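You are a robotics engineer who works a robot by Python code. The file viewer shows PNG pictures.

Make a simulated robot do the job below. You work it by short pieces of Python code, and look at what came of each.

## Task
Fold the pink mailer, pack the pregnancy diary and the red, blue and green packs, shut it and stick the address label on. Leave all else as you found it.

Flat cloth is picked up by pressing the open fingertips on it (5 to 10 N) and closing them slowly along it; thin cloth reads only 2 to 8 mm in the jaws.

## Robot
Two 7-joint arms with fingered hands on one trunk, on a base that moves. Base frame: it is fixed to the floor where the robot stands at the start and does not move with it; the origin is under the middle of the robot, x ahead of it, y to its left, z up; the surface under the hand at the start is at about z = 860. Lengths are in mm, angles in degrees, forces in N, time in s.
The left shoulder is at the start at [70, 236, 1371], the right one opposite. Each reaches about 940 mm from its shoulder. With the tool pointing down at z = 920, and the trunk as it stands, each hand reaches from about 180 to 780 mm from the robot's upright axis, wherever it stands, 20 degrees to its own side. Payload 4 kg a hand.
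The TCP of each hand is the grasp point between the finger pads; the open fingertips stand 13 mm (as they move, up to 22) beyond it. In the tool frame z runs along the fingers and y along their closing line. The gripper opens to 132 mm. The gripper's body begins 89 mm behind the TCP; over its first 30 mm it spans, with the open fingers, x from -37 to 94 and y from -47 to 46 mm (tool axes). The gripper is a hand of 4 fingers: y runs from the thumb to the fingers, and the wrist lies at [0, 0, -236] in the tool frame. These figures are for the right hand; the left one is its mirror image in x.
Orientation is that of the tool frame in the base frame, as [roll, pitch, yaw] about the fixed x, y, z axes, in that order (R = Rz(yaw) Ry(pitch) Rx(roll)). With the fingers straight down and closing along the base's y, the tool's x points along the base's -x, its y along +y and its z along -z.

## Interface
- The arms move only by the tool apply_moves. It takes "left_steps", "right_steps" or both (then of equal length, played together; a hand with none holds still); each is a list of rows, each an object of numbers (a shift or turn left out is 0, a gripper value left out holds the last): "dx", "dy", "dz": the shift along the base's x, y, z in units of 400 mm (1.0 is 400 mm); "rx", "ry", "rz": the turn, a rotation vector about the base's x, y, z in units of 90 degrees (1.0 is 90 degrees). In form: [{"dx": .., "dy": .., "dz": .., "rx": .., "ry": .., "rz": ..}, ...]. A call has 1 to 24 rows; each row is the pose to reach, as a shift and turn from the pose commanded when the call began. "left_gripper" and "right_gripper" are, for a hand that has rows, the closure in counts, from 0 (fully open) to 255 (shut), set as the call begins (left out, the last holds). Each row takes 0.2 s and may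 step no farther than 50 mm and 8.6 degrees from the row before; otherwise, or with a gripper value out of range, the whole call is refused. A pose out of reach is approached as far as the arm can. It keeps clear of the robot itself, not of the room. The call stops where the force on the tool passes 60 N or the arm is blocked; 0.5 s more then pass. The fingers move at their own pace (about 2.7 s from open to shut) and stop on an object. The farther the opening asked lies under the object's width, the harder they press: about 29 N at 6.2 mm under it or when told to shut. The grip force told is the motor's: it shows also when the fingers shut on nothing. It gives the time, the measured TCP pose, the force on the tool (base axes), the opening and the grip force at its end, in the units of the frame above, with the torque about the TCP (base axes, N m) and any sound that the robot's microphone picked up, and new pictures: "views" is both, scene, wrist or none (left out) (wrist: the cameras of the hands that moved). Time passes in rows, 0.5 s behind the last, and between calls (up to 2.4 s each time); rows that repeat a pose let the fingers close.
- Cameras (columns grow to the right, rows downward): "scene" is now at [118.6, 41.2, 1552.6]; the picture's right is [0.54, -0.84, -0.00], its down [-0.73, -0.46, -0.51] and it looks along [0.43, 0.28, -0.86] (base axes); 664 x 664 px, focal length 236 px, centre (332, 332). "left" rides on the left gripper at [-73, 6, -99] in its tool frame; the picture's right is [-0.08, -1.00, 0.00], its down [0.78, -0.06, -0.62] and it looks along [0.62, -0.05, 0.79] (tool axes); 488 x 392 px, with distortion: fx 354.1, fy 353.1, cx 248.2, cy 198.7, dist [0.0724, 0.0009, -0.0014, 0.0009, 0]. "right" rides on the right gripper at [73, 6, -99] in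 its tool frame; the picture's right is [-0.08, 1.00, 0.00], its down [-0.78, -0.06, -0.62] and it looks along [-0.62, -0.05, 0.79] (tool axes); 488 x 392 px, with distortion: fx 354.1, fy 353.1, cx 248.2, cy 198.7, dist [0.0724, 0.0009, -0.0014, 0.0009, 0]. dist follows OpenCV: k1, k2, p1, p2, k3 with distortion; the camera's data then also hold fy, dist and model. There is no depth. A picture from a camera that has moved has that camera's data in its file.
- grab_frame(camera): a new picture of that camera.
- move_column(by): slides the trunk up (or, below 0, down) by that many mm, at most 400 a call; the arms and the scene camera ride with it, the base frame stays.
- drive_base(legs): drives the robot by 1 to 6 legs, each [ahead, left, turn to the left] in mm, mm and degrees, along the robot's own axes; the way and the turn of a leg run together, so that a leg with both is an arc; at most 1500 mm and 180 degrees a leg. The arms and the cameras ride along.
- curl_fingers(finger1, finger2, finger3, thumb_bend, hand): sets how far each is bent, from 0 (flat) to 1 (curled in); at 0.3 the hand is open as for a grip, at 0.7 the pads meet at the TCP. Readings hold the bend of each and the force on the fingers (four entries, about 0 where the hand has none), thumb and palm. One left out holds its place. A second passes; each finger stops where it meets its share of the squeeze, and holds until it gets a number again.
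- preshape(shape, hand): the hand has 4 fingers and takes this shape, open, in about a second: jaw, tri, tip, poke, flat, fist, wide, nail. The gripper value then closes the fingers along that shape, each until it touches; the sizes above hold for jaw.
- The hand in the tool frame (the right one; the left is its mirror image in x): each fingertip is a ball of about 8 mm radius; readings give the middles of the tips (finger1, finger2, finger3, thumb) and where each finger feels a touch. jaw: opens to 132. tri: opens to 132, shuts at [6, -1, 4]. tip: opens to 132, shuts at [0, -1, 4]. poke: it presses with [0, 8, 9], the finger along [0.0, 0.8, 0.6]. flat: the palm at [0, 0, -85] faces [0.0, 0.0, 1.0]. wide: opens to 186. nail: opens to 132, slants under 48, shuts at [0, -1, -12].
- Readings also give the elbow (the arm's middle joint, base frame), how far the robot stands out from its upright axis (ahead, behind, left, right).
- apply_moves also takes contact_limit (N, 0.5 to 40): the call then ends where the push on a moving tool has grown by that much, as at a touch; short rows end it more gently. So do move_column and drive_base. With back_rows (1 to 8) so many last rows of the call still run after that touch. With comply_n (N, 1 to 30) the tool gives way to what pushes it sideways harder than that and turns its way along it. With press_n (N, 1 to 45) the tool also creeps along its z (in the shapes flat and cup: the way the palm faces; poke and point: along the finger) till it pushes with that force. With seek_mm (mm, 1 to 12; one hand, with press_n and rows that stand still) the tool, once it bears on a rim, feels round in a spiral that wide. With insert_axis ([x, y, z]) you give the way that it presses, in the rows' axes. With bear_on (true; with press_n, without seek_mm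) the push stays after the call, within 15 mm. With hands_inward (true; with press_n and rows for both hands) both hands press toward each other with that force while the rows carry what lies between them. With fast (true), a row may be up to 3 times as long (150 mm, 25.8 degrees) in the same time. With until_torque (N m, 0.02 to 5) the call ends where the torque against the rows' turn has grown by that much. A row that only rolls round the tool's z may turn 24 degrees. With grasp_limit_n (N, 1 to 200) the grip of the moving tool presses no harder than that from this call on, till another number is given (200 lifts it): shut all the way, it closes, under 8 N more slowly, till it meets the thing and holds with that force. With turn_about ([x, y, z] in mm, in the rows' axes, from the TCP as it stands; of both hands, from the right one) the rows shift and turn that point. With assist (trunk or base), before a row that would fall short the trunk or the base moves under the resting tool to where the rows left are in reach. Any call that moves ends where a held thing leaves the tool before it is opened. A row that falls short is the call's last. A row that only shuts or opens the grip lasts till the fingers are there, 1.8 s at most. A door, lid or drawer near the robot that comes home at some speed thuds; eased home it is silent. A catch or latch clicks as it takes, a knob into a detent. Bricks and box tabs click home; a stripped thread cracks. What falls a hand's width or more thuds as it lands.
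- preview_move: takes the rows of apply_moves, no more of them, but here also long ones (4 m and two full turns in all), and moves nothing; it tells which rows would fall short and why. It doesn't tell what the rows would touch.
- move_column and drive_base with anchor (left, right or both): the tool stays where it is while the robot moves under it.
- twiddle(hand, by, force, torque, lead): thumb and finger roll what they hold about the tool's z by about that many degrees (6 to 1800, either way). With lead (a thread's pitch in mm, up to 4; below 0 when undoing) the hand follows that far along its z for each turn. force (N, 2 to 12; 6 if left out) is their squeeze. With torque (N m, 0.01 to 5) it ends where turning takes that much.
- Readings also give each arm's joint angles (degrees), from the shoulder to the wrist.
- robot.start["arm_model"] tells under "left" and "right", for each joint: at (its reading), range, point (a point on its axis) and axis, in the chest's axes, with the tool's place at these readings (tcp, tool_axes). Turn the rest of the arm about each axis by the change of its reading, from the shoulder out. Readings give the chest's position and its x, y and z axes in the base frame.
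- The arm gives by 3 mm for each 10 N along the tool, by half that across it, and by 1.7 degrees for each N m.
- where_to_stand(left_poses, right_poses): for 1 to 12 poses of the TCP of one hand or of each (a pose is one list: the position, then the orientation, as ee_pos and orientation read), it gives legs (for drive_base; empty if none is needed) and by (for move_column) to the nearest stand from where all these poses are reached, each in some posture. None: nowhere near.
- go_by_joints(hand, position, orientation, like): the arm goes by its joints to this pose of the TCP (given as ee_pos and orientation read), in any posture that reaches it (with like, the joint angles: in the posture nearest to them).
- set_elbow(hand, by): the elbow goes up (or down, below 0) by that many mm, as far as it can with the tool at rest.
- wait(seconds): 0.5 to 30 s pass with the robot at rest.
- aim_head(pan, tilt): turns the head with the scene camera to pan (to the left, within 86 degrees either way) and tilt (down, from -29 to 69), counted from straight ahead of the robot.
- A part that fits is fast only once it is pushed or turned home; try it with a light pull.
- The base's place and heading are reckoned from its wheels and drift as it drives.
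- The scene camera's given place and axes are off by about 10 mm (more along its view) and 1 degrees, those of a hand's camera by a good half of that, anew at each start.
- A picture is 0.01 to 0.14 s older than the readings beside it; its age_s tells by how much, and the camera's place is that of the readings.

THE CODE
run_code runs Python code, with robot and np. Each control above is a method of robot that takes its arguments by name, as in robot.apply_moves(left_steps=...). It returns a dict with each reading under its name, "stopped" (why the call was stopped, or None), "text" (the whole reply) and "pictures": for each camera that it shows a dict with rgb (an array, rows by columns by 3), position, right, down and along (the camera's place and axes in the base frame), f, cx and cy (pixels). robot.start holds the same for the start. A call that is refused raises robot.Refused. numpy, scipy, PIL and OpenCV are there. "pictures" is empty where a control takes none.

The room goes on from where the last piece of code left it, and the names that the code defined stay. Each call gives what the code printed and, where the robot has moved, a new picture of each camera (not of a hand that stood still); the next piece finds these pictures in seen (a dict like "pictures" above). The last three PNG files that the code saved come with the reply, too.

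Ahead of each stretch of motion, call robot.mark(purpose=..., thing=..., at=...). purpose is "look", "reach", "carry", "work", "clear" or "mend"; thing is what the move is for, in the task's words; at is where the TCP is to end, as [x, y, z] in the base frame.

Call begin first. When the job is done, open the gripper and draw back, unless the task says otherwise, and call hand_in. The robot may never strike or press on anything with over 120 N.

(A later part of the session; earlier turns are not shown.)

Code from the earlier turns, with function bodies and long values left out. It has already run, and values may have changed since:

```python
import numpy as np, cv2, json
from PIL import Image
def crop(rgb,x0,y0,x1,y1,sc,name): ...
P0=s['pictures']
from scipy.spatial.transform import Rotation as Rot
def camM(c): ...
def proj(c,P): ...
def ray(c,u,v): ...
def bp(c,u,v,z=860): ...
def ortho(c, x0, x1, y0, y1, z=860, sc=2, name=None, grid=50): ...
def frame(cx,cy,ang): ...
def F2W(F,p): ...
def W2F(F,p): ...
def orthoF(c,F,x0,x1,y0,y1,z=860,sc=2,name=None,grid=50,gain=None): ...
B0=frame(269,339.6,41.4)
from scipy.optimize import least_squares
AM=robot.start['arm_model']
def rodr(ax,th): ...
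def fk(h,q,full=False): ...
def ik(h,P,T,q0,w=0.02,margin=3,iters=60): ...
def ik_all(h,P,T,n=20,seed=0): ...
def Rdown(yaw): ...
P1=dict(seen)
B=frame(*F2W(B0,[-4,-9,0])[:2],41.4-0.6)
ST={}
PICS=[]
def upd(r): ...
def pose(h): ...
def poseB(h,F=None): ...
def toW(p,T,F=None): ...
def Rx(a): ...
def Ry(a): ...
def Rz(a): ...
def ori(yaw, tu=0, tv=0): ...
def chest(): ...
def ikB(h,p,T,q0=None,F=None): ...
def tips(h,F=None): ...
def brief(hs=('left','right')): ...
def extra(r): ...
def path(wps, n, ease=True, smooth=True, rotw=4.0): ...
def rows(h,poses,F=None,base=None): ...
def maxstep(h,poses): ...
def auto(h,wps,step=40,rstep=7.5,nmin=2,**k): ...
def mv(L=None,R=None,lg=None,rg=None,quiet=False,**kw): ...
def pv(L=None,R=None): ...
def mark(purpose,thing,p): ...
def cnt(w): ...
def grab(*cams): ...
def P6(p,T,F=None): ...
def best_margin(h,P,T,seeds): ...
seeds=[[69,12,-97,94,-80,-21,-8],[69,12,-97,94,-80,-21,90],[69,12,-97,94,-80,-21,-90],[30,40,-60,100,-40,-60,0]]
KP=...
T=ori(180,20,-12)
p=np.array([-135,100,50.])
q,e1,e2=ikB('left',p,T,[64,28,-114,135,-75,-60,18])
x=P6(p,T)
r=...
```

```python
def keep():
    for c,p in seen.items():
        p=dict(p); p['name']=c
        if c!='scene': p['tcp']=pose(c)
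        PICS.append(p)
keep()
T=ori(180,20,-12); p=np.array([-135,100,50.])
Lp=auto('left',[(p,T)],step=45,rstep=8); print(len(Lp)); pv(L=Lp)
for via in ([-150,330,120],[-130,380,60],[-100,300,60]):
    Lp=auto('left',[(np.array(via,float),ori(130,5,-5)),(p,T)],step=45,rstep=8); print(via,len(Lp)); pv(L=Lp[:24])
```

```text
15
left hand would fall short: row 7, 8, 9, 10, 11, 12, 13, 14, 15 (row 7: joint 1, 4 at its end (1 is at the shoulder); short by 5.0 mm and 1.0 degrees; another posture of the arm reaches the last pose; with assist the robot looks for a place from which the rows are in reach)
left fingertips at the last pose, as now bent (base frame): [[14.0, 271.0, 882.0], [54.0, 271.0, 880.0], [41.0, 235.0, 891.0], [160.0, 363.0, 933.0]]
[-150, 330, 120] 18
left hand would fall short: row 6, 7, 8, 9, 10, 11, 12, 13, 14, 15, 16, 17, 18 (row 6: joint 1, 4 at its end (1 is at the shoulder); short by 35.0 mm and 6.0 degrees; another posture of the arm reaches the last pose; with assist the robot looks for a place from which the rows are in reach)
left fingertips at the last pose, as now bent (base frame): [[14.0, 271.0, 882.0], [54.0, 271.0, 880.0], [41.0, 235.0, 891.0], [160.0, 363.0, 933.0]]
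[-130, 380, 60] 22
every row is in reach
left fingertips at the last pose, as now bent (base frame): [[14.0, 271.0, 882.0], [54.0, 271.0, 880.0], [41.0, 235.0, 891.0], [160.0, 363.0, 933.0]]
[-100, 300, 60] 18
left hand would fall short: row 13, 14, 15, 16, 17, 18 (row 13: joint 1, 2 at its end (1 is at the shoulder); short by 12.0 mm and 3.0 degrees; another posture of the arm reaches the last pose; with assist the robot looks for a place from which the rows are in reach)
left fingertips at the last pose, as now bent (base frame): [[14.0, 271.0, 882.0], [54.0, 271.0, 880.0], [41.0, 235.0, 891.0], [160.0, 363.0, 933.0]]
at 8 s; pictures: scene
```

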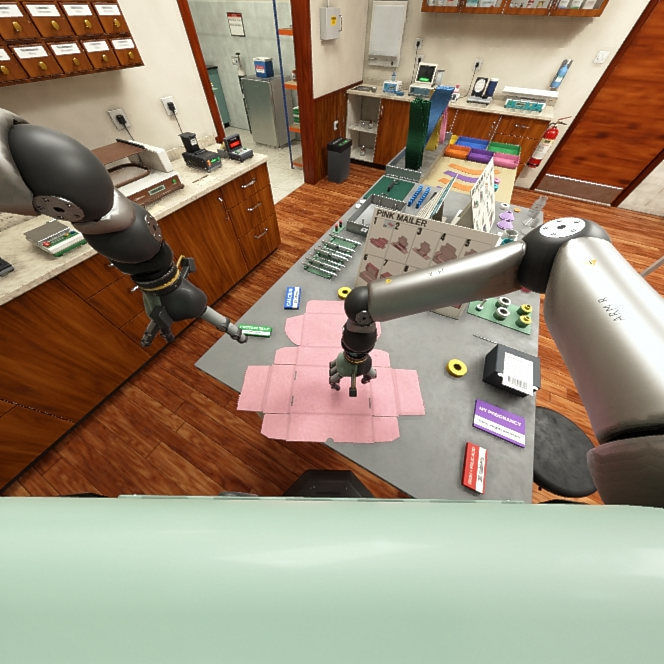

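```python
Lp=auto('left',[(np.array([-130,380,60.]),ori(130,5,-5)),(p,T)],step=45,rstep=8)
print(np.array([x[0] for x in Lp]).round())
r=mv(L=Lp,lg=cnt(44))
```

```text
[[  -6.  268.  281.]
 [ -13.  279.  269.]
 [ -24.  295.  250.]
 [ -39.  315.  223.]
 [ -58.  336.  189.]
 [ -77.  353.  156.]
 [ -93.  365.  126.]
 [-108.  372.  100.]
 [-119.  377.   80.]
 [-126.  379.   67.]
 [-130.  380.   60.]
 [-131.  376.   58.]
 [-132.  362.   56.]
 [-133.  340.   54.]
 [-134.  310.   53.]
 [-134.  274.   52.]
 [-135.  231.   51.]
 [-135.  187.   50.]
 [-135.  150.   50.]
 [-135.  123.   50.]
 [-135.  106.   50.]
 [-135.  100.   50.]]
   > left joints allow a turn about the tool's z of: [180.0, -170.0]
t 13.2 stopped None
left p [-135.2   99.9   50.1] z [ 0.332 -0.211 -0.919] y [-0.94   0.004 -0.34 ] F [-0.6  0.  -0.1] M [ 0.02 -0.01 -0.02] w 42.5 gf 0.2 nail ff [0.0, 0.1, 0.0, 0.0, 0.0, 0.1]
    tips [[-233.3, 124.8, 21.9], [-166.8, 102.5, 49.8], [-237.1, 80.9, 30.9], [-108.6, 102.7, 72.2]] q [47.5, 39.1, -93.6, 141.3, -84.1, -65.8, 1.6]
at 13 s; pictures: scene, left
```

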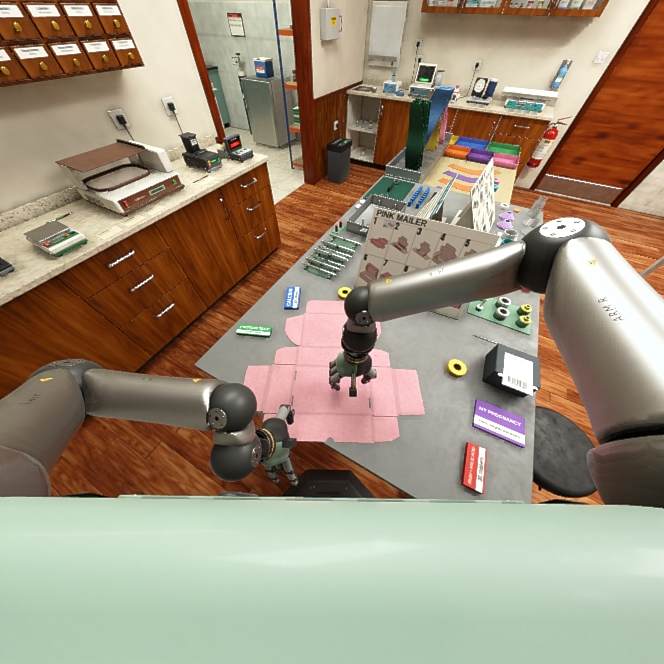

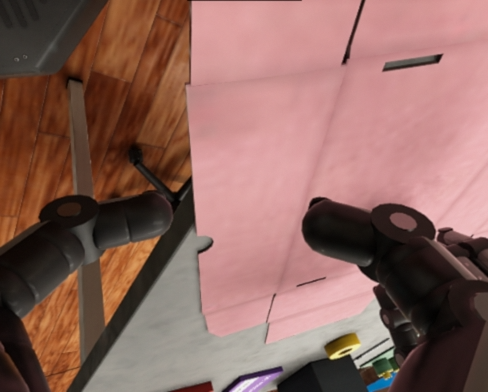

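```python
keep()
def plane_view(c,O,A,Bv,a0,a1,b0,b1,sc=5,name=None,grid=10,gain=None,gamma=None):
    # image right = A, image down = Bv (world vectors), origin O
    W=int((a1-a0)*sc); H=int((b1-b0)*sc)
    aa,bb=np.meshgrid(a0+(np.arange(W)+.5)/sc,b0+(np.arange(H)+.5)/sc)
    uv=proj(c,np.asarray(O)+aa[...,None]*np.asarray(A)+bb[...,None]*np.asarray(Bv)).astype(np.float32)
    rgb=np.asarray(c['rgb']).astype(np.uint8)
    if gamma: rgb=(255*(rgb/255.)**gamma).astype(np.uint8)
    im=np.ascontiguousarray(cv2.remap(rgb,uv[...,0],uv[...,1],cv2.INTER_CUBIC)); ov=im.copy()
    for a in np.arange(np.ceil(a0/grid)*grid,a1,grid): x=int((a-a0)*sc); cv2.line(ov,(x,0),(x,H),(0,255,255),1)
    for b in np.arange(np.ceil(b0/grid)*grid,b1,grid): y=int((b-b0)*sc); cv2.line(ov,(0,y),(W,y),(0,255,255),1)
    im=cv2.addWeighted(im,0.7,ov,0.3,0)
    for a in np.arange(np.ceil(a0/grid)*grid,a1,grid): cv2.putText(im,str(int(a)),(int((a-a0)*sc)+2,12),0,0.4,(255,255,0),1)
    for b in np.arange(np.ceil(b0/grid)*grid,b1,grid): cv2.putText(im,str(int(b)),(2,int((b-b0)*sc)-2),0,0.4,(255,255,0),1)
    if name: Image.fromarray(im).save(name)
    return im
def toolview(c,name,x=0,**k):
    P,T=c['tcp']; return plane_view(c,P+x*T[:,0],T[:,1],T[:,2],-90,90,-80,30,7,name,gamma=0.6,**k)
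cl=[p for p in PICS if p['name']=='left'][-1]; cr=[p for p in PICS if p['name']=='right'][-1]
toolview(cl,'a.png'); toolview(cr,'b.png'); print(ST['left_fingertips'],ST['left_bend'],ST['right_fingertips'],ST['right_bend'])
orthoF(cl,B,-200,20,-220,200,1.5,3.2,'c.png',grid=20);
```

```text
[[-22.5, 101.9, -11.9], [-0.2, 29.8, -10.7], [22.5, 102.3, -12.1], [-0.3, -32.5, -12.1]] [0.01, 0.61, 0.01, 0.42] [[22.7, 37.9, 4.8], [-0.3, 38.4, 4.7], [-22.9, 37.2, 4.3], [-0.6, -38.3, 4.1]] [0.52, 0.52, 0.52, 0.52]
at 13 s; pictures: a.png, b.png, c.png
```

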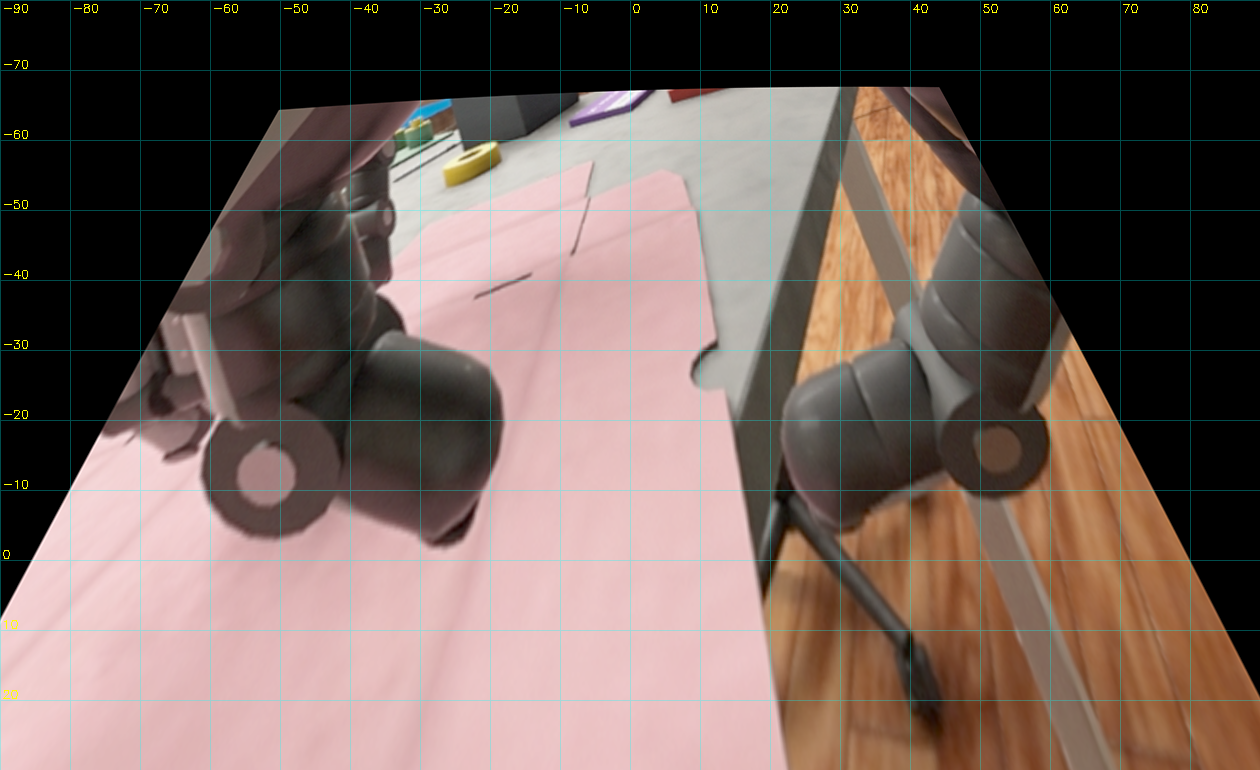

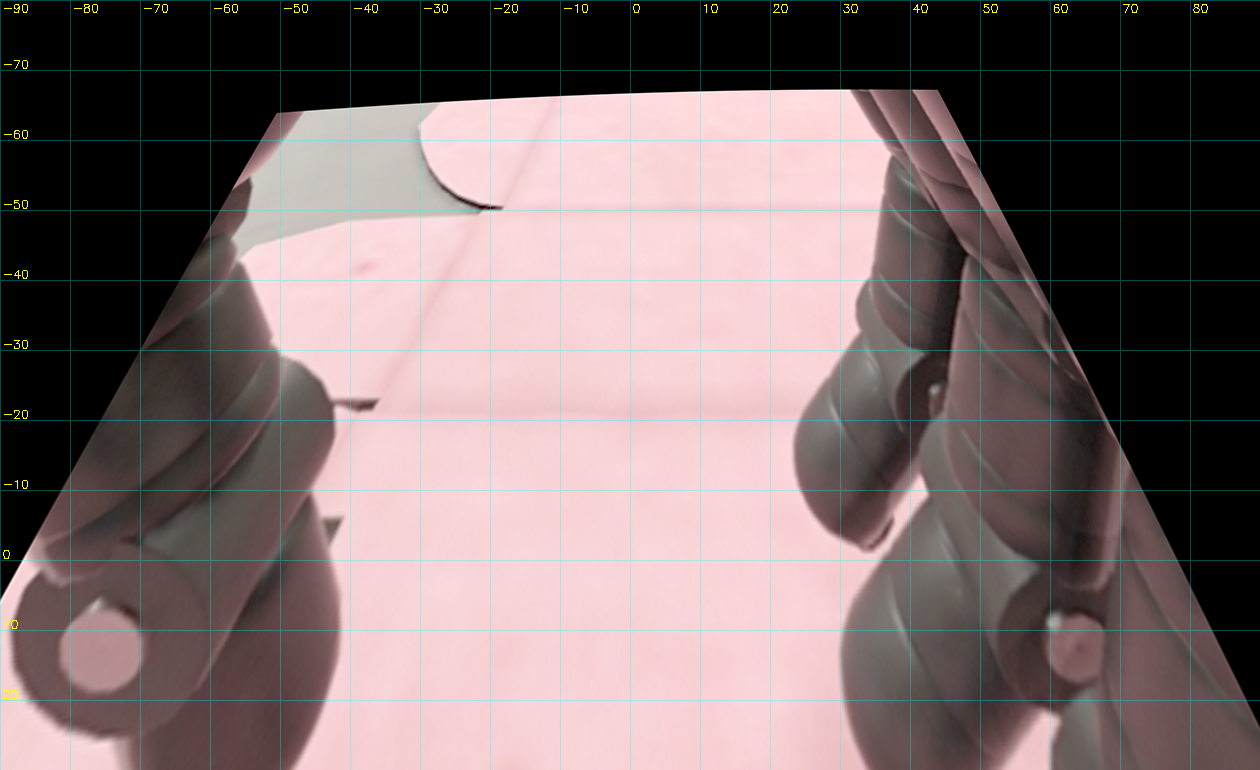

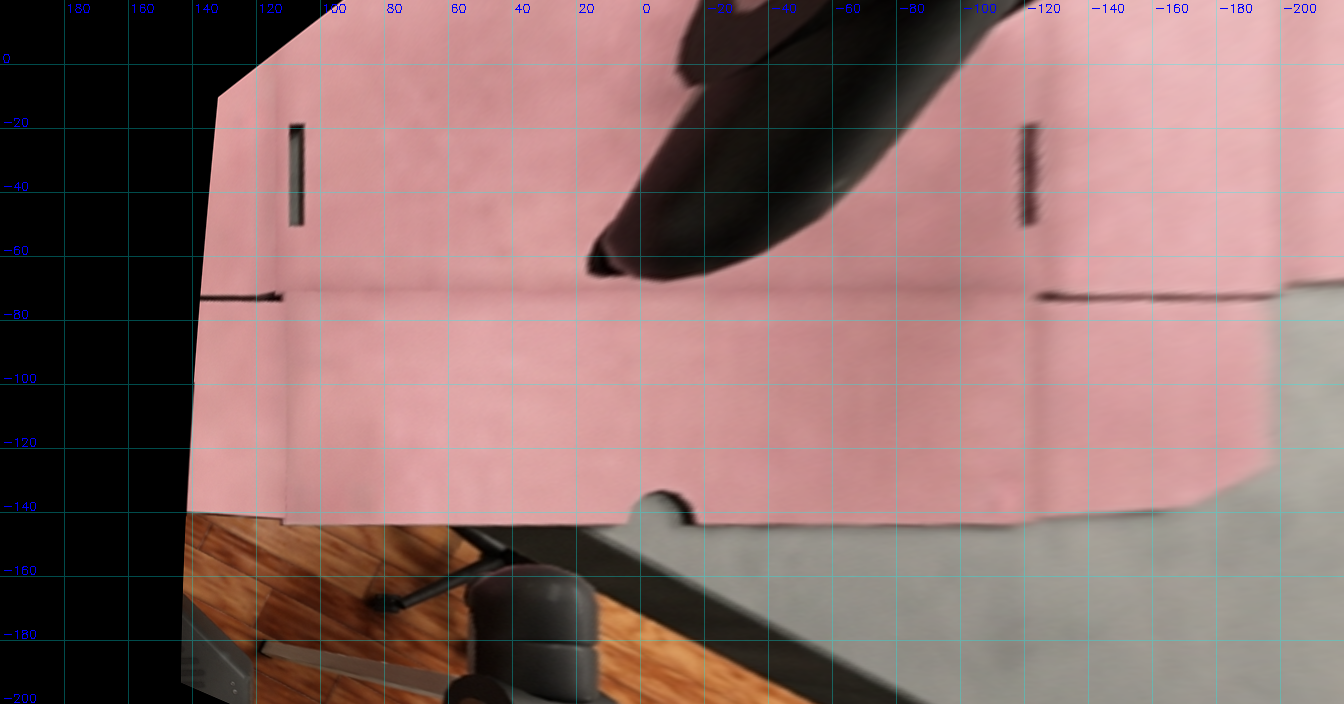

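```python
def ballpts(c,C,r,n=60):
    o=np.asarray(c['position'],float); d=C-o; D=np.linalg.norm(d); d/=D
    e1=np.cross(d,[0.3,0.2,1]); e1/=np.linalg.norm(e1); e2=np.cross(d,e1)
    t=np.linspace(0,2*np.pi,n)[:,None]; rr=r*np.sqrt(1-r*r/D/D)
    return C-d*r*r/D+rr*(np.cos(t)*e1+np.sin(t)*e2)
def show(c,name,sc=3,box=None,lines=(),pts=(),gamma=None):
    rgb=np.asarray(c['rgb']).astype(np.uint8)
    if gamma: rgb=(255*(rgb/255.)**gamma).astype(np.uint8)
    H,W=rgb.shape[:2]; x0,y0,x1,y1=box or (0,0,W,H)
    im=np.ascontiguousarray(np.array(Image.fromarray(rgb).crop((x0,y0,x1,y1)).resize((int((x1-x0)*sc),int((y1-y0)*sc)),Image.LANCZOS)))
    def px(P): return ((proj(c,P)+OFF-[x0,y0])*sc)
    for L in lines:
        L=np.asarray(L,float)
        if len(L)<20: L=np.concatenate([np.linspace(L[i],L[i+1],8) for i in range(len(L)-1)])
        ok=((L-np.asarray(c['position']))@np.asarray(c['along']))>10
        q=px(L[ok])
        if len(q)>1: cv2.polylines(im,[np.clip(q*16,-1e6,1e6).astype(np.int32)],False,(0,255,0),1,cv2.LINE_AA,4)
    for P in pts:
        q=px(np.asarray(P,float)); cv2.circle(im,(int(q[0]),int(q[1])),3,(255,255,0),-1)
    if name: Image.fromarray(im).save(name)
    return im
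OFF=0.5
for c,h,nm in((cl,'left','a.png'),(cr,'right','b.png')):
    P,T=c['tcp']; ft=np.array(ST[h+'_fingertips'])
    print(h,T.T@(c['position']-P))
    show(c,nm,3,lines=[ballpts(c,P+T@t,rr) for t,rr in zip(ft,(8,8,8,10))],gamma=0.7)
```

```text
left [-73.250248     4.18773089 -99.41712165]
right [ 73.11796486   5.80527009 -98.7625539 ]
at 13 s; pictures: a.png, b.png
```

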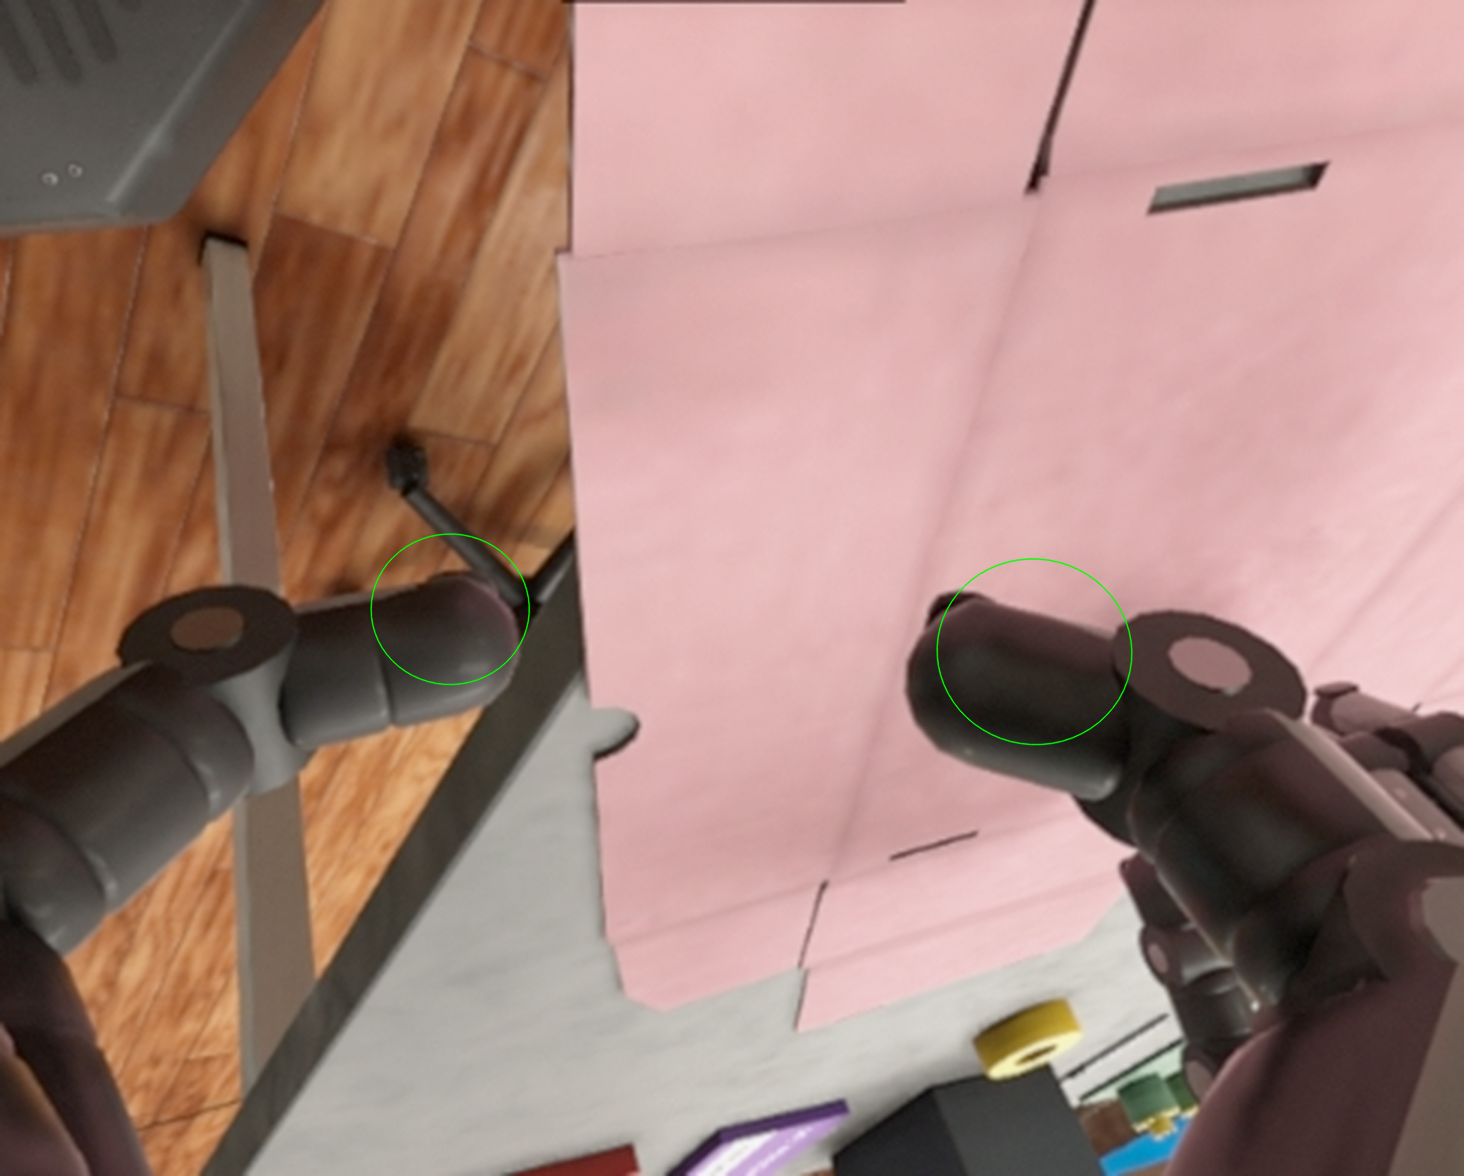

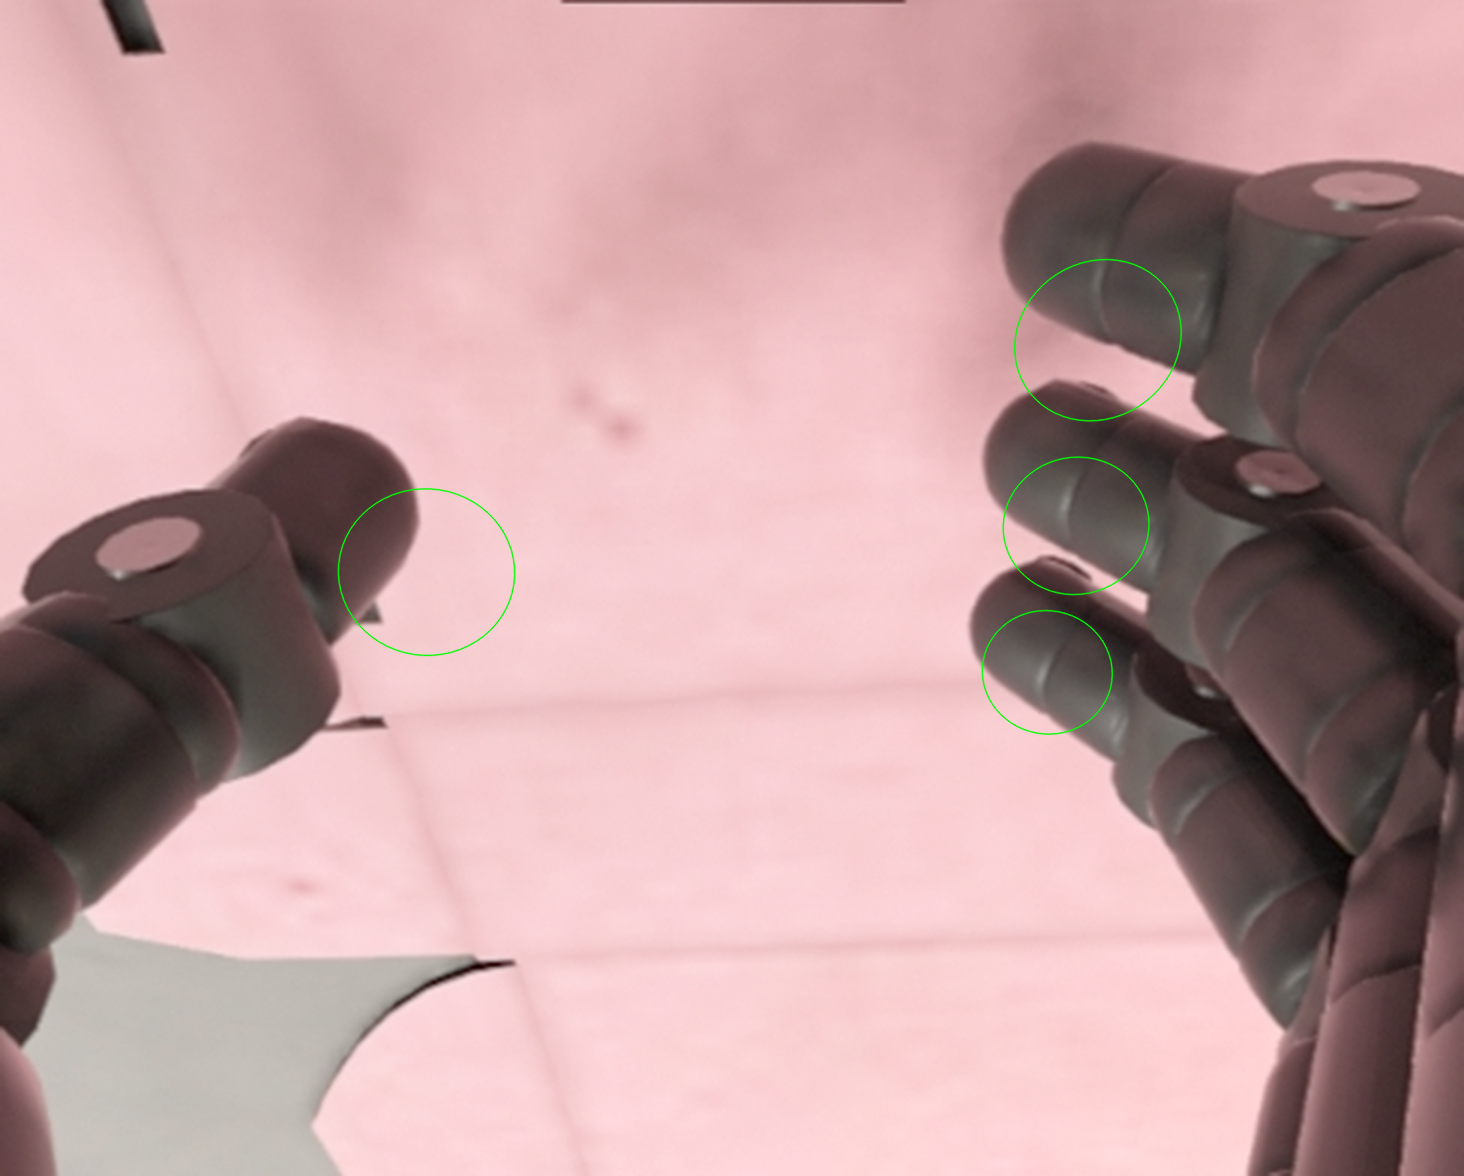

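```python
mark('work','pink mailer',[26,-56,15])
p0,T0=poseB('right'); T0=ori(90)
Rp=[(p0+np.array([9,0,-12])*f,T0) for f in (0.3,0.7,1)]+[(p0+np.array([9,0,-12]),T0)]*8
r=mv(R=Rp,press_n=15,bear_on=True)
print(ST['right_fingertips'])
```

```text
> left_mean force: [0.03, -0.08, -0.12]
   > right_mean force: [-0.92, -2.53, 15.03]
   > right_touch: [[22.4, 37.9, 14.5], [0.8, 38.7, 13.9], [-22.8, 39.6, 14.1], [0.4, -43.9, 13.8]]
   > right joints allow a turn about the tool's z of: [100.0, -270.0]
t 15.8 stopped None
right p [ 27.3 -55.7  16.7] z [-0.     0.005 -1.   ] y [-0.002  1.     0.005] F [-2.8 -2.1 15.6] M [-0.03 -0.    0.01] w 59.4 gf 0.2 jaw ff [2.6, 2.6, 3.1, 0.0, 7.1, 0.0]
    tips [[4.5, -17.8, 12.1], [27.5, -17.3, 12.2], [50.1, -18.4, 12.6], [28.0, -94.0, 12.4]] q [86.5, 16.2, -119.5, 100.8, -60.2, -8.8, 83.6]
[[22.7, 37.9, 4.8], [-0.3, 38.4, 4.7], [-22.9, 37.2, 4.3], [-0.6, -38.3, 4.1]]
at 16 s; pictures: scene, right
```

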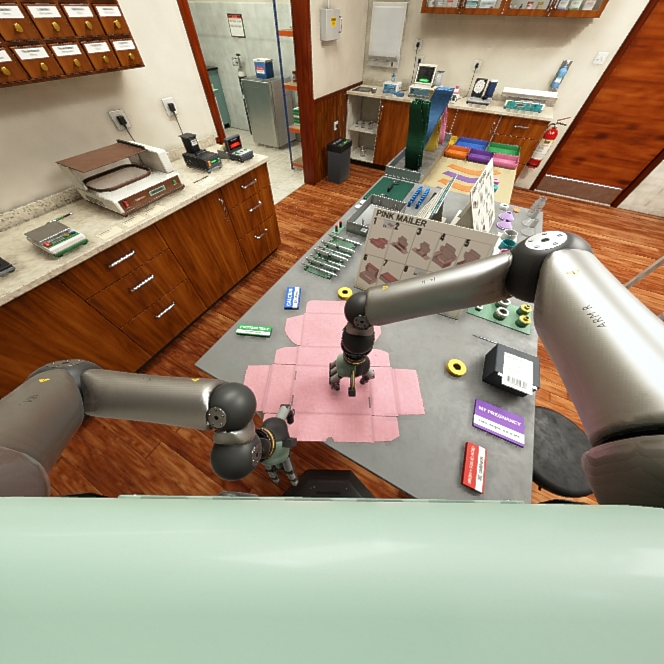

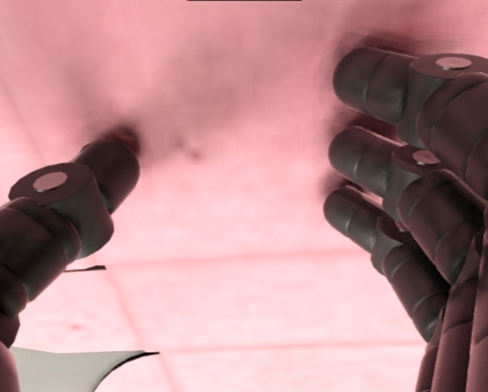

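```python
keep()
print([(i,p['name']) for i,p in enumerate(PICS)])
def o2px(c,F,x1,y1,sc,col,row,z):  # ortho pixel -> image pixel
    return proj(c,F2W(F,[x1-row/sc,y1-col/sc,z]))
# key points: name->(u sign, v sign, param names)
DIM=dict(su=40.5,sv=114.5,cu=78.5,cv=117.5,fu=150.,fv=118.,e1u=132.,e1v=190.,e2u=145.,e2v=165.5,iu=72.,iv=272.,stu=77.5,stv=195.,nu=140.,dcu=150.,dcv=112.,d1u=270.,d1v=177.,d2u=292.,d2v=112.5)
def kp(n,D):
    k,c=n.split('_'); su=1 if c[0]=='B' else -1; sv=1 if c[1]=='L' else -1
    m=dict(slot=('su','sv'),cut=('cu','cv'),fw=('fu','fv'),e1=('e1u','e1v'),e2=('e2u','e2v'),inn=('iu','iv'),st=('stu','stv'),dc=('dcu','dcv'),d1=('d1u','d1v'),d2=('d2u','d2v'))
    if k=='notch': return np.array([-D['nu'],0,0])
    return np.array([su*D[m[k][0]],sv*D[m[k][1]],0])
L0=dict(P0['left']); L0['name']='left'; L0['tcp']=(np.array(robot.start['left_ee_pos']),Rot.from_euler('xyz',robot.start['left_orientation'],degrees=True).as_matrix())
OBS=[]
def addo(c,d,conv,sig,pre=False):
    for n,(a,b) in d.items(): OBS.append((c,n,np.array(conv(a,b)),sig,pre))
addo(L0,dict(slot_BL=(463,349),slot_BR=(1035,349),slot_FL=(462.5,551),slot_FR=(1035,553),cut_BL=(457,253),cut_BR=(1046,254),cut_FL=(455,647),cut_FR=(1046,649),fw_FL=(453,826),fw_FR=(1045,827),e1_FL=(273,781),e2_FL=(331,809),e1_FR=(1225,782),e2_FR=(1165,815),inn_FL=(68,627),inn_FR=(1430,630),st_FR=(1236,647),notch_FF=(747,800)),lambda a,b:o2px(L0,B0,180,300,2.5,a,b,860),0.8,True)
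addo(PICS[0],dict(slot_FL=(740,358),cut_FL=(725,489),fw_FL=(722,742),e1_FL=(470,676),e2_FL=(558,722),inn_FL=(185,459),st_FL=(455,487),notch_FF=(1140,710)),lambda a,b:o2px(PICS[0],B0,60,320,3.5,a,b,860),0.8)
addo(PICS[1],dict(cut_BR=(761,970),e1_BR=(957,831),e2_BR=(889,796),st_BR=(966,976),inn_BR=(1173,998),dc_BR=(744,775),d1_BR=(919,462),d2_BR=(751,400)),lambda a,b:o2px(PICS[1],B0,440,160,2.6,a,b,860),0.8)
addo(PICS[2],dict(slot_BL=(475,577),slot_FL=(472,683),slot_BR=(774,585),slot_FR=(772,692),inn_BL=(269,533),inn_FL=(263,718),inn_BR=(979,550),inn_FR=(977,736),e1_FL=(370,799),e1_FR=(868,812),e1_BL=(378,456),e1_BR=(874,471),fw_FL=(465,826),fw_FR=(774,833),d1_BL=(404,280)),lambda a,b:o2px(PICS[2],B0,480,480,1.3,a,b,860),0.5)
t3=lambda a,b:(a/3-0.5,b/3-0.5)
addo(cl,dict(slot_FL=(1238,188),cut_FL=(1033,191),fw_FL=(557,254),notch_FF=(637,725),slot_FR=(934,846),cut_FR=(825,883),fw_FR=(609,943),e2_FR=(625,994),e1_FR=(665,1009),inn_FR=(797,1031)),t3,1.2)
addo(cr,dict(cut_BR=(386,722),dc_BR=(514,963),e2_BR=(243,958),e1_BR=(96,932)),t3,1.5)
cr3=PICS[-1] if PICS[-1]['name']=='right' else PICS[-2]
addo(cr3,dict(cut_BR=(105.5,267),dc_BR=(159,353)),lambda a,b:(a,b),1.5)
FT=[(cr,(22.7,37.9,4.8),t3(1095,240)),(cr,(-0.3,38.4,4.7),t3(1060,460)),(cr,(-22.9,37.2,4.3),t3(1040,625)),(cr,(-0.6,-38.3,4.1),t3(326,512)),(cl,(-0.2,29.8,-10.7),t3(447,648)),(cl,(-0.3,-32.5,-12.1),t3(993,683))]
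CAL={k:np.zeros(6) for k in('left','right','scene')}
def fix(c,cal=None):
    e=(cal or CAL)[c['name']]; M=camM(c); c2=dict(c)
    c2['position']=np.asarray(c['position'])+M.T@e[:3]
    M2=Rot.from_rotvec(np.radians(e[3:])).as_matrix().T@M
    c2['right'],c2['down'],c2['along']=M2; return c2
dk=list(DIM)
def unpack(x):
    cal=dict(left=x[0:6],right=x[6:12],scene=x[12:18]); F=frame(x[18],x[19],x[20]); F['o'][2]=x[21]
    Fp=frame(x[18]+x[22],x[19]+x[23],x[20]+x[24]); Fp['o'][2]=x[21]
    return cal,F,Fp,{k:DIM[k]+d for k,d in zip(dk,x[25:])}
def res(x,pr=False):
    cal,F,Fp,D=unpack(x); r=[]
    for c,n,uv,sig,pre in OBS:
        e=(proj(fix(c,cal),F2W(Fp if pre else F,kp(n,D)))-uv); r+=list(e/sig)
        if pr and np.abs(e).max()>1.5: print(c['name'],n,e.round(1))
    for c,t,uv in FT:
        P,T=c['tcp']; e=proj(fix(c,cal),P+T@np.array(t))-uv; r+=list(e/3)
        if pr: print('tip',e.round(1))
    for k,s in(('left',1),('right',1),('scene',1.8)): r+=list(cal[k]/np.array([4,4,8,.5,.5,.5])/s)
    r+=[(x[21]-862.7)/0.7]+list(x[22:25]/[6,6,1])+list(x[25:]/5)
    return np.array(r)
x0=np.zeros(25+len(dk)); x0[18:22]=[*B['o'][:2],B['ang'],862.7]
so=least_squares(res,x0,loss='soft_l1'); cal,F,Fp,D=unpack(so.x); res(so.x,True)
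print({k:v.round(2) for k,v in cal.items()}); print(W2F(B,F['o']),F['ang']-B['ang'],so.x[22:25]); print({k:round(v,1) for k,v in D.items()})
```

```text
[(0, 'left'), (1, 'right'), (2, 'scene'), (3, 'scene'), (4, 'right'), (5, 'left'), (6, 'scene'), (7, 'right'), (8, 'left'), (9, 'scene'), (10, 'right'), (11, 'left')]
right cut_BR [-0.7  2.4]
right dc_BR [-0.2 -2.2]
tip [-0.9 -1.6]
tip [ 2.  -0.3]
tip [-2.3  1.3]
tip [ 2.3 -0.9]
tip [-0.2 -0.4]
tip [-0.4  0.5]
{'left': array([ 3.03, -4.48, -7.2 , -0.08, -0.2 ,  0.14]), 'right': array([ 5.11,  5.03, 14.9 , -0.51,  0.19, -0.26]), 'scene': array([ 2.56, -0.93,  3.8 ,  0.76,  0.32, -0.74])}
[7.63095429 0.60645988 2.59109096] -0.18135214179862658 [-1.24121067  3.00473257  0.43522634]
{'su': np.float64(40.8), 'sv': np.float64(114.6), 'cu': np.float64(78.8), 'cv': np.float64(118.7), 'fu': np.float64(150.3), 'fv': np.float64(118.6), 'e1u': np.float64(132.0), 'e1v': np.float64(191.0), 'e2u': np.float64(144.9), 'e2v': np.float64(166.3), 'iu': np.float64(71.3), 'iv': np.float64(273.1), 'stu': np.float64(78.1), 'stv': np.float64(195.6), 'nu': np.float64(140.2), 'dcu': np.float64(151.9), 'dcv': np.float64(111.0), 'd1u': np.float64(270.6), 'd1v': np.float64(174.7), 'd2u': np.float64(293.0), 'd2v': np.float64(111.2)}
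at 16 s; pictures: none, as the robot has not moved
```

```python
CAL=cal
B=frame(F['o'][0],F['o'][1],F['ang']); B['o'][2]=861.0
BLANK0=dict(B)
HU,HV,HH=76.5,120.5,73.5
def tipPose(tip,T,off): return (np.asarray(tip,float)-T@np.asarray(off,float),T)
def arc(th,r,off=9.):  # (outward distance from hinge, height)
    a=np.radians(th); return r*np.cos(a)+off*np.sin(a), 1+r*np.sin(a)-off*np.cos(a)
NF=np.array([0,29.8,-10.7]); NT=np.array([0,-32.5,-12.1])
def fw(th,r=60,v=95):
    o,w=arc(th,r); tu=np.interp(th,[0,40,130],[24,17,5]); tv=np.interp(th,[0,130],[-12,-12])
    return tipPose([-HU-o,v,w],ori(180,tu,tv),NF)
T=ori(180,24,-12)
wps=[tipPose([-168,97,10],ori(180,22,-12),NF),tipPose([-163,95,-7],T,NF),tipPose([-150,95,-9],T,NF),fw(-1),fw(10),fw(25)]
Lp=auto('left',wps,step=14)
print(len(Lp),[ (x[0]+x[1]@NT).round().tolist() for x in Lp])
pv(L=Lp+[fw(t) for t in (40,55,70,85,100,115,130)])
```

```text
12 [[-117.0, 101.0, 69.0], [-116.0, 100.0, 63.0], [-114.0, 99.0, 53.0], [-112.0, 98.0, 42.0], [-110.0, 97.0, 31.0], [-107.0, 95.0, 20.0], [-97.0, 95.0, 18.0], [-84.0, 95.0, 18.0], [-80.0, 95.0, 22.0], [-79.0, 95.0, 33.0], [-77.0, 95.0, 38.0], [-76.0, 95.0, 40.0]]
every row is in reach
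left fingertips at the last pose, as now bent (base frame): [[113.0, 348.0, 904.0], [181.0, 378.0, 914.0], [141.0, 314.0, 913.0], [228.0, 418.0, 921.0]]
at 16 s; pictures: scene
```

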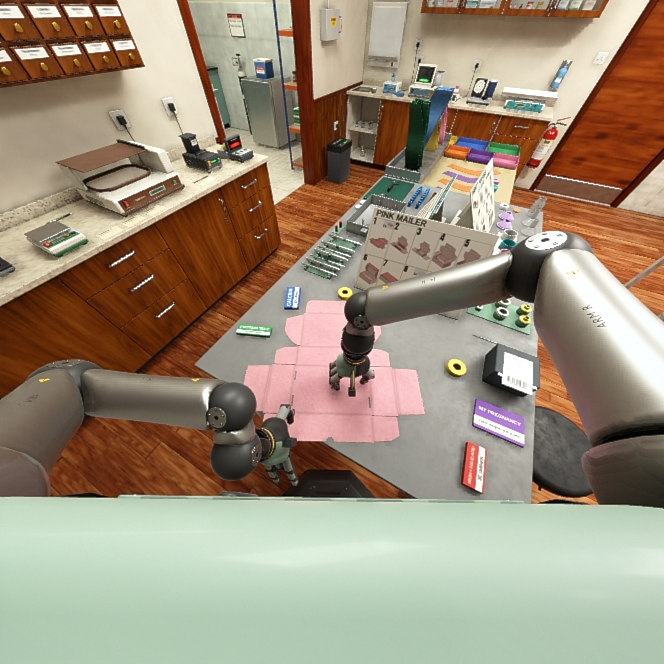

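```python
mark('work','pink mailer front wall',fw(115)[0])
r=mv(L=Lp); print(r.get('left_touch')); brief(['right'])
```

```text
> left_touch: [-, [0.6, 30.0, -14.0], -, -]
   > right_touch: [[27.3, 39.4, 14.3], [3.8, 40.0, 15.5], [-17.9, 40.1, 14.9], [5.5, -44.9, 14.3]]
   > left joints allow a turn about the tool's z of: [170.0, -360.0]
t 18.6 stopped None
left p [-100.9   92.3   17. ] z [ 0.334 -0.208 -0.919] y [-0.94  -0.001 -0.342] F [-0.9  1.1 -4.2] M [-0.   -0.16 -0.02] w 45.2 gf 0.2 nail ff [0.1, 5.1, 0.0, 0.0, 0.1, 0.0]
    tips [[-199.0, 116.7, -11.3], [-134.5, 94.1, 15.6], [-202.6, 72.7, -2.4], [-74.4, 95.1, 39.2]] q [47.4, 44.7, -94.5, 132.7, -55.6, -61.8, -29.7]
[None, [0.6, 30.0, -14.0], None, None]
t 18.6 stopped None
right p [ 21.8 -56.6  18. ] z [-0.002  0.01  -1.   ] y [0.   1.   0.01] F [-0.7 -2.  15.5] M [ 0.13  0.17 -0.15] w 60.8 gf 0.1 jaw ff [4.9, 3.0, 1.6, 0.0, 5.3, 0.0]
    tips [[-0.9, -18.6, 13.6], [22.1, -18.1, 13.7], [45.0, -17.4, 12.1], [22.2, -96.6, 13.6]] q [86.6, 16.4, -119.3, 100.9, -60.1, -8.7, 83.7]
at 19 s; pictures: scene, left
```

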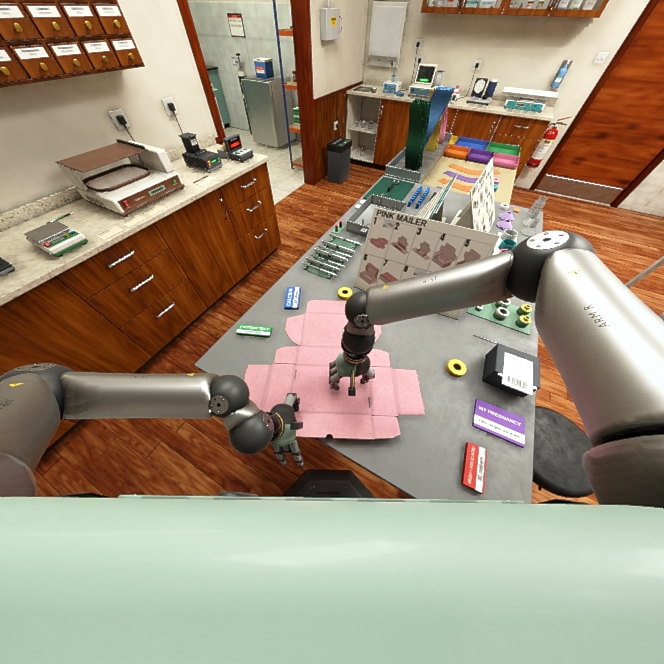

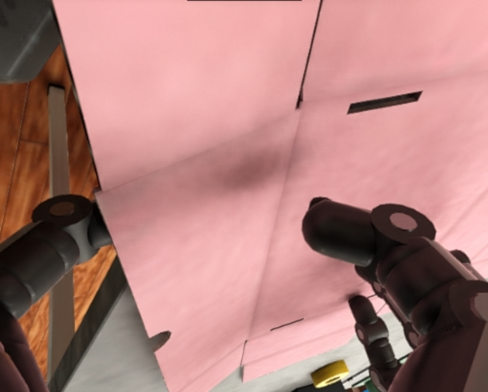

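```python
keep()
def hingeT(p,ax,deg):
    R=rodr(ax,np.radians(deg)); p=np.asarray(p,float); M=np.eye(4); M[:3,:3]=R; M[:3,3]=p-R@p; return M
ZH=1.6
def model(A,zs=1.6):
    g=lambda k:A.get(k,0.); out={}
    def add(n,M,pts):
        pts=np.array([[a,b,zs] for a,b in pts]); out[n]=pts@M[:3,:3].T+M[:3,3]; out['M_'+n]=M
    I=np.eye(4)
    if 'tilt' in A:
        I=np.eye(4); I[:3,:3]=Rot.from_rotvec(np.radians([A['tilt'][0],A['tilt'][1],0])).as_matrix(); I[2,3]=A['tilt'][2]
    add('base',I,[(-HU,-HV),(-HU,HV),(HU,HV),(HU,-HV),(-HU,-HV)])
    for s,S in((-1,'F'),(1,'B')):
        M=I@hingeT([s*HU,0,ZH],[0,-s,0],g(S))
        add(S,M,[(s*HU,-118.6),(s*150.3,-118.6),(s*150.3,118.6),(s*HU,118.6)])
        for t,Tn in((1,'L'),(-1,'R')):
            Me=M@hingeT([0,t*117.5,ZH],[t,0,0],g('e'+S+Tn))
            add('e'+S+Tn,Me,[(s*79.6,t*118.6),(s*79.6,t*187),(s*83,t*191),(s*132,t*191),(s*144.9,t*166.3),(s*148,t*118.6)])
            add('slot'+S+Tn,I,[(s*25,t*112.3),(s*56.5,t*112.3),(s*56.5,t*116.9),(s*25,t*116.9),(s*25,t*112.3)])
        if S=='B':
            Ml=M@hingeT([151.5,0,ZH],[0,-1,0],g('lid'))
            add('lid',Ml,[(151.5,111),(301,111),(301,-111),(151.5,-111)])
            Mt=Ml@hingeT([301,0,ZH],[0,-1,0],g('tuck'))
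            add('tuck',Mt,[(301,106.5),(350,106.5),(362,102),(368,88),(368,-88),(362,-102),(350,-106.5),(301,-106.5)])
            for t,Tn in((1,'L'),(-1,'R')):
                Md=Ml@hingeT([0,t*111,ZH],[t,0,0],g('d'+Tn))
                add('d'+Tn,Md,[(153,t*111),(155,t*122),(163,t*136),(176,t*149),(194,t*162),(216,t*174.7),(270.6,t*174.7),(293,t*111)])
    for t,Tn in((1,'L'),(-1,'R')):
        M=I@hingeT([0,t*HV,ZH],[t,0,0],g(Tn))
        add(Tn,M,[(-78,t*HV),(-78,t*195),(78,t*195),(78,t*HV)])
        M1=M@hingeT([0,t*194,ZH],[t,0,0],g('s'+Tn)); add('s'+Tn,M1,[(-74.5,t*194),(-74.5,t*201),(74.5,t*201),(74.5,t*194)])
        M2=M1@hingeT([0,t*201,ZH],[t,0,0],g('i'+Tn))
        add('i'+Tn,M2,[(-74.3,t*201),(-71.3,t*273.1),(71.3,t*273.1),(74.3,t*201)])
    return out
def over(c,A,name,F=None,only=None,**k):
    m=model(A); F=F or B
    return show(fix(c),name,lines=[F2W(F,v) for n,v in m.items() if not n.startswith('M_') and (only is None or n in only)],**k)
def last(n): return [p for p in PICS if p['name']==n][-1]
over(last('left'),dict(F=24),'a.png'); over(last('scene'),dict(F=24),'b.png',sc=6,box=(220,280,440,470));
```

```text
at 19 s; pictures: a.png, b.png
```

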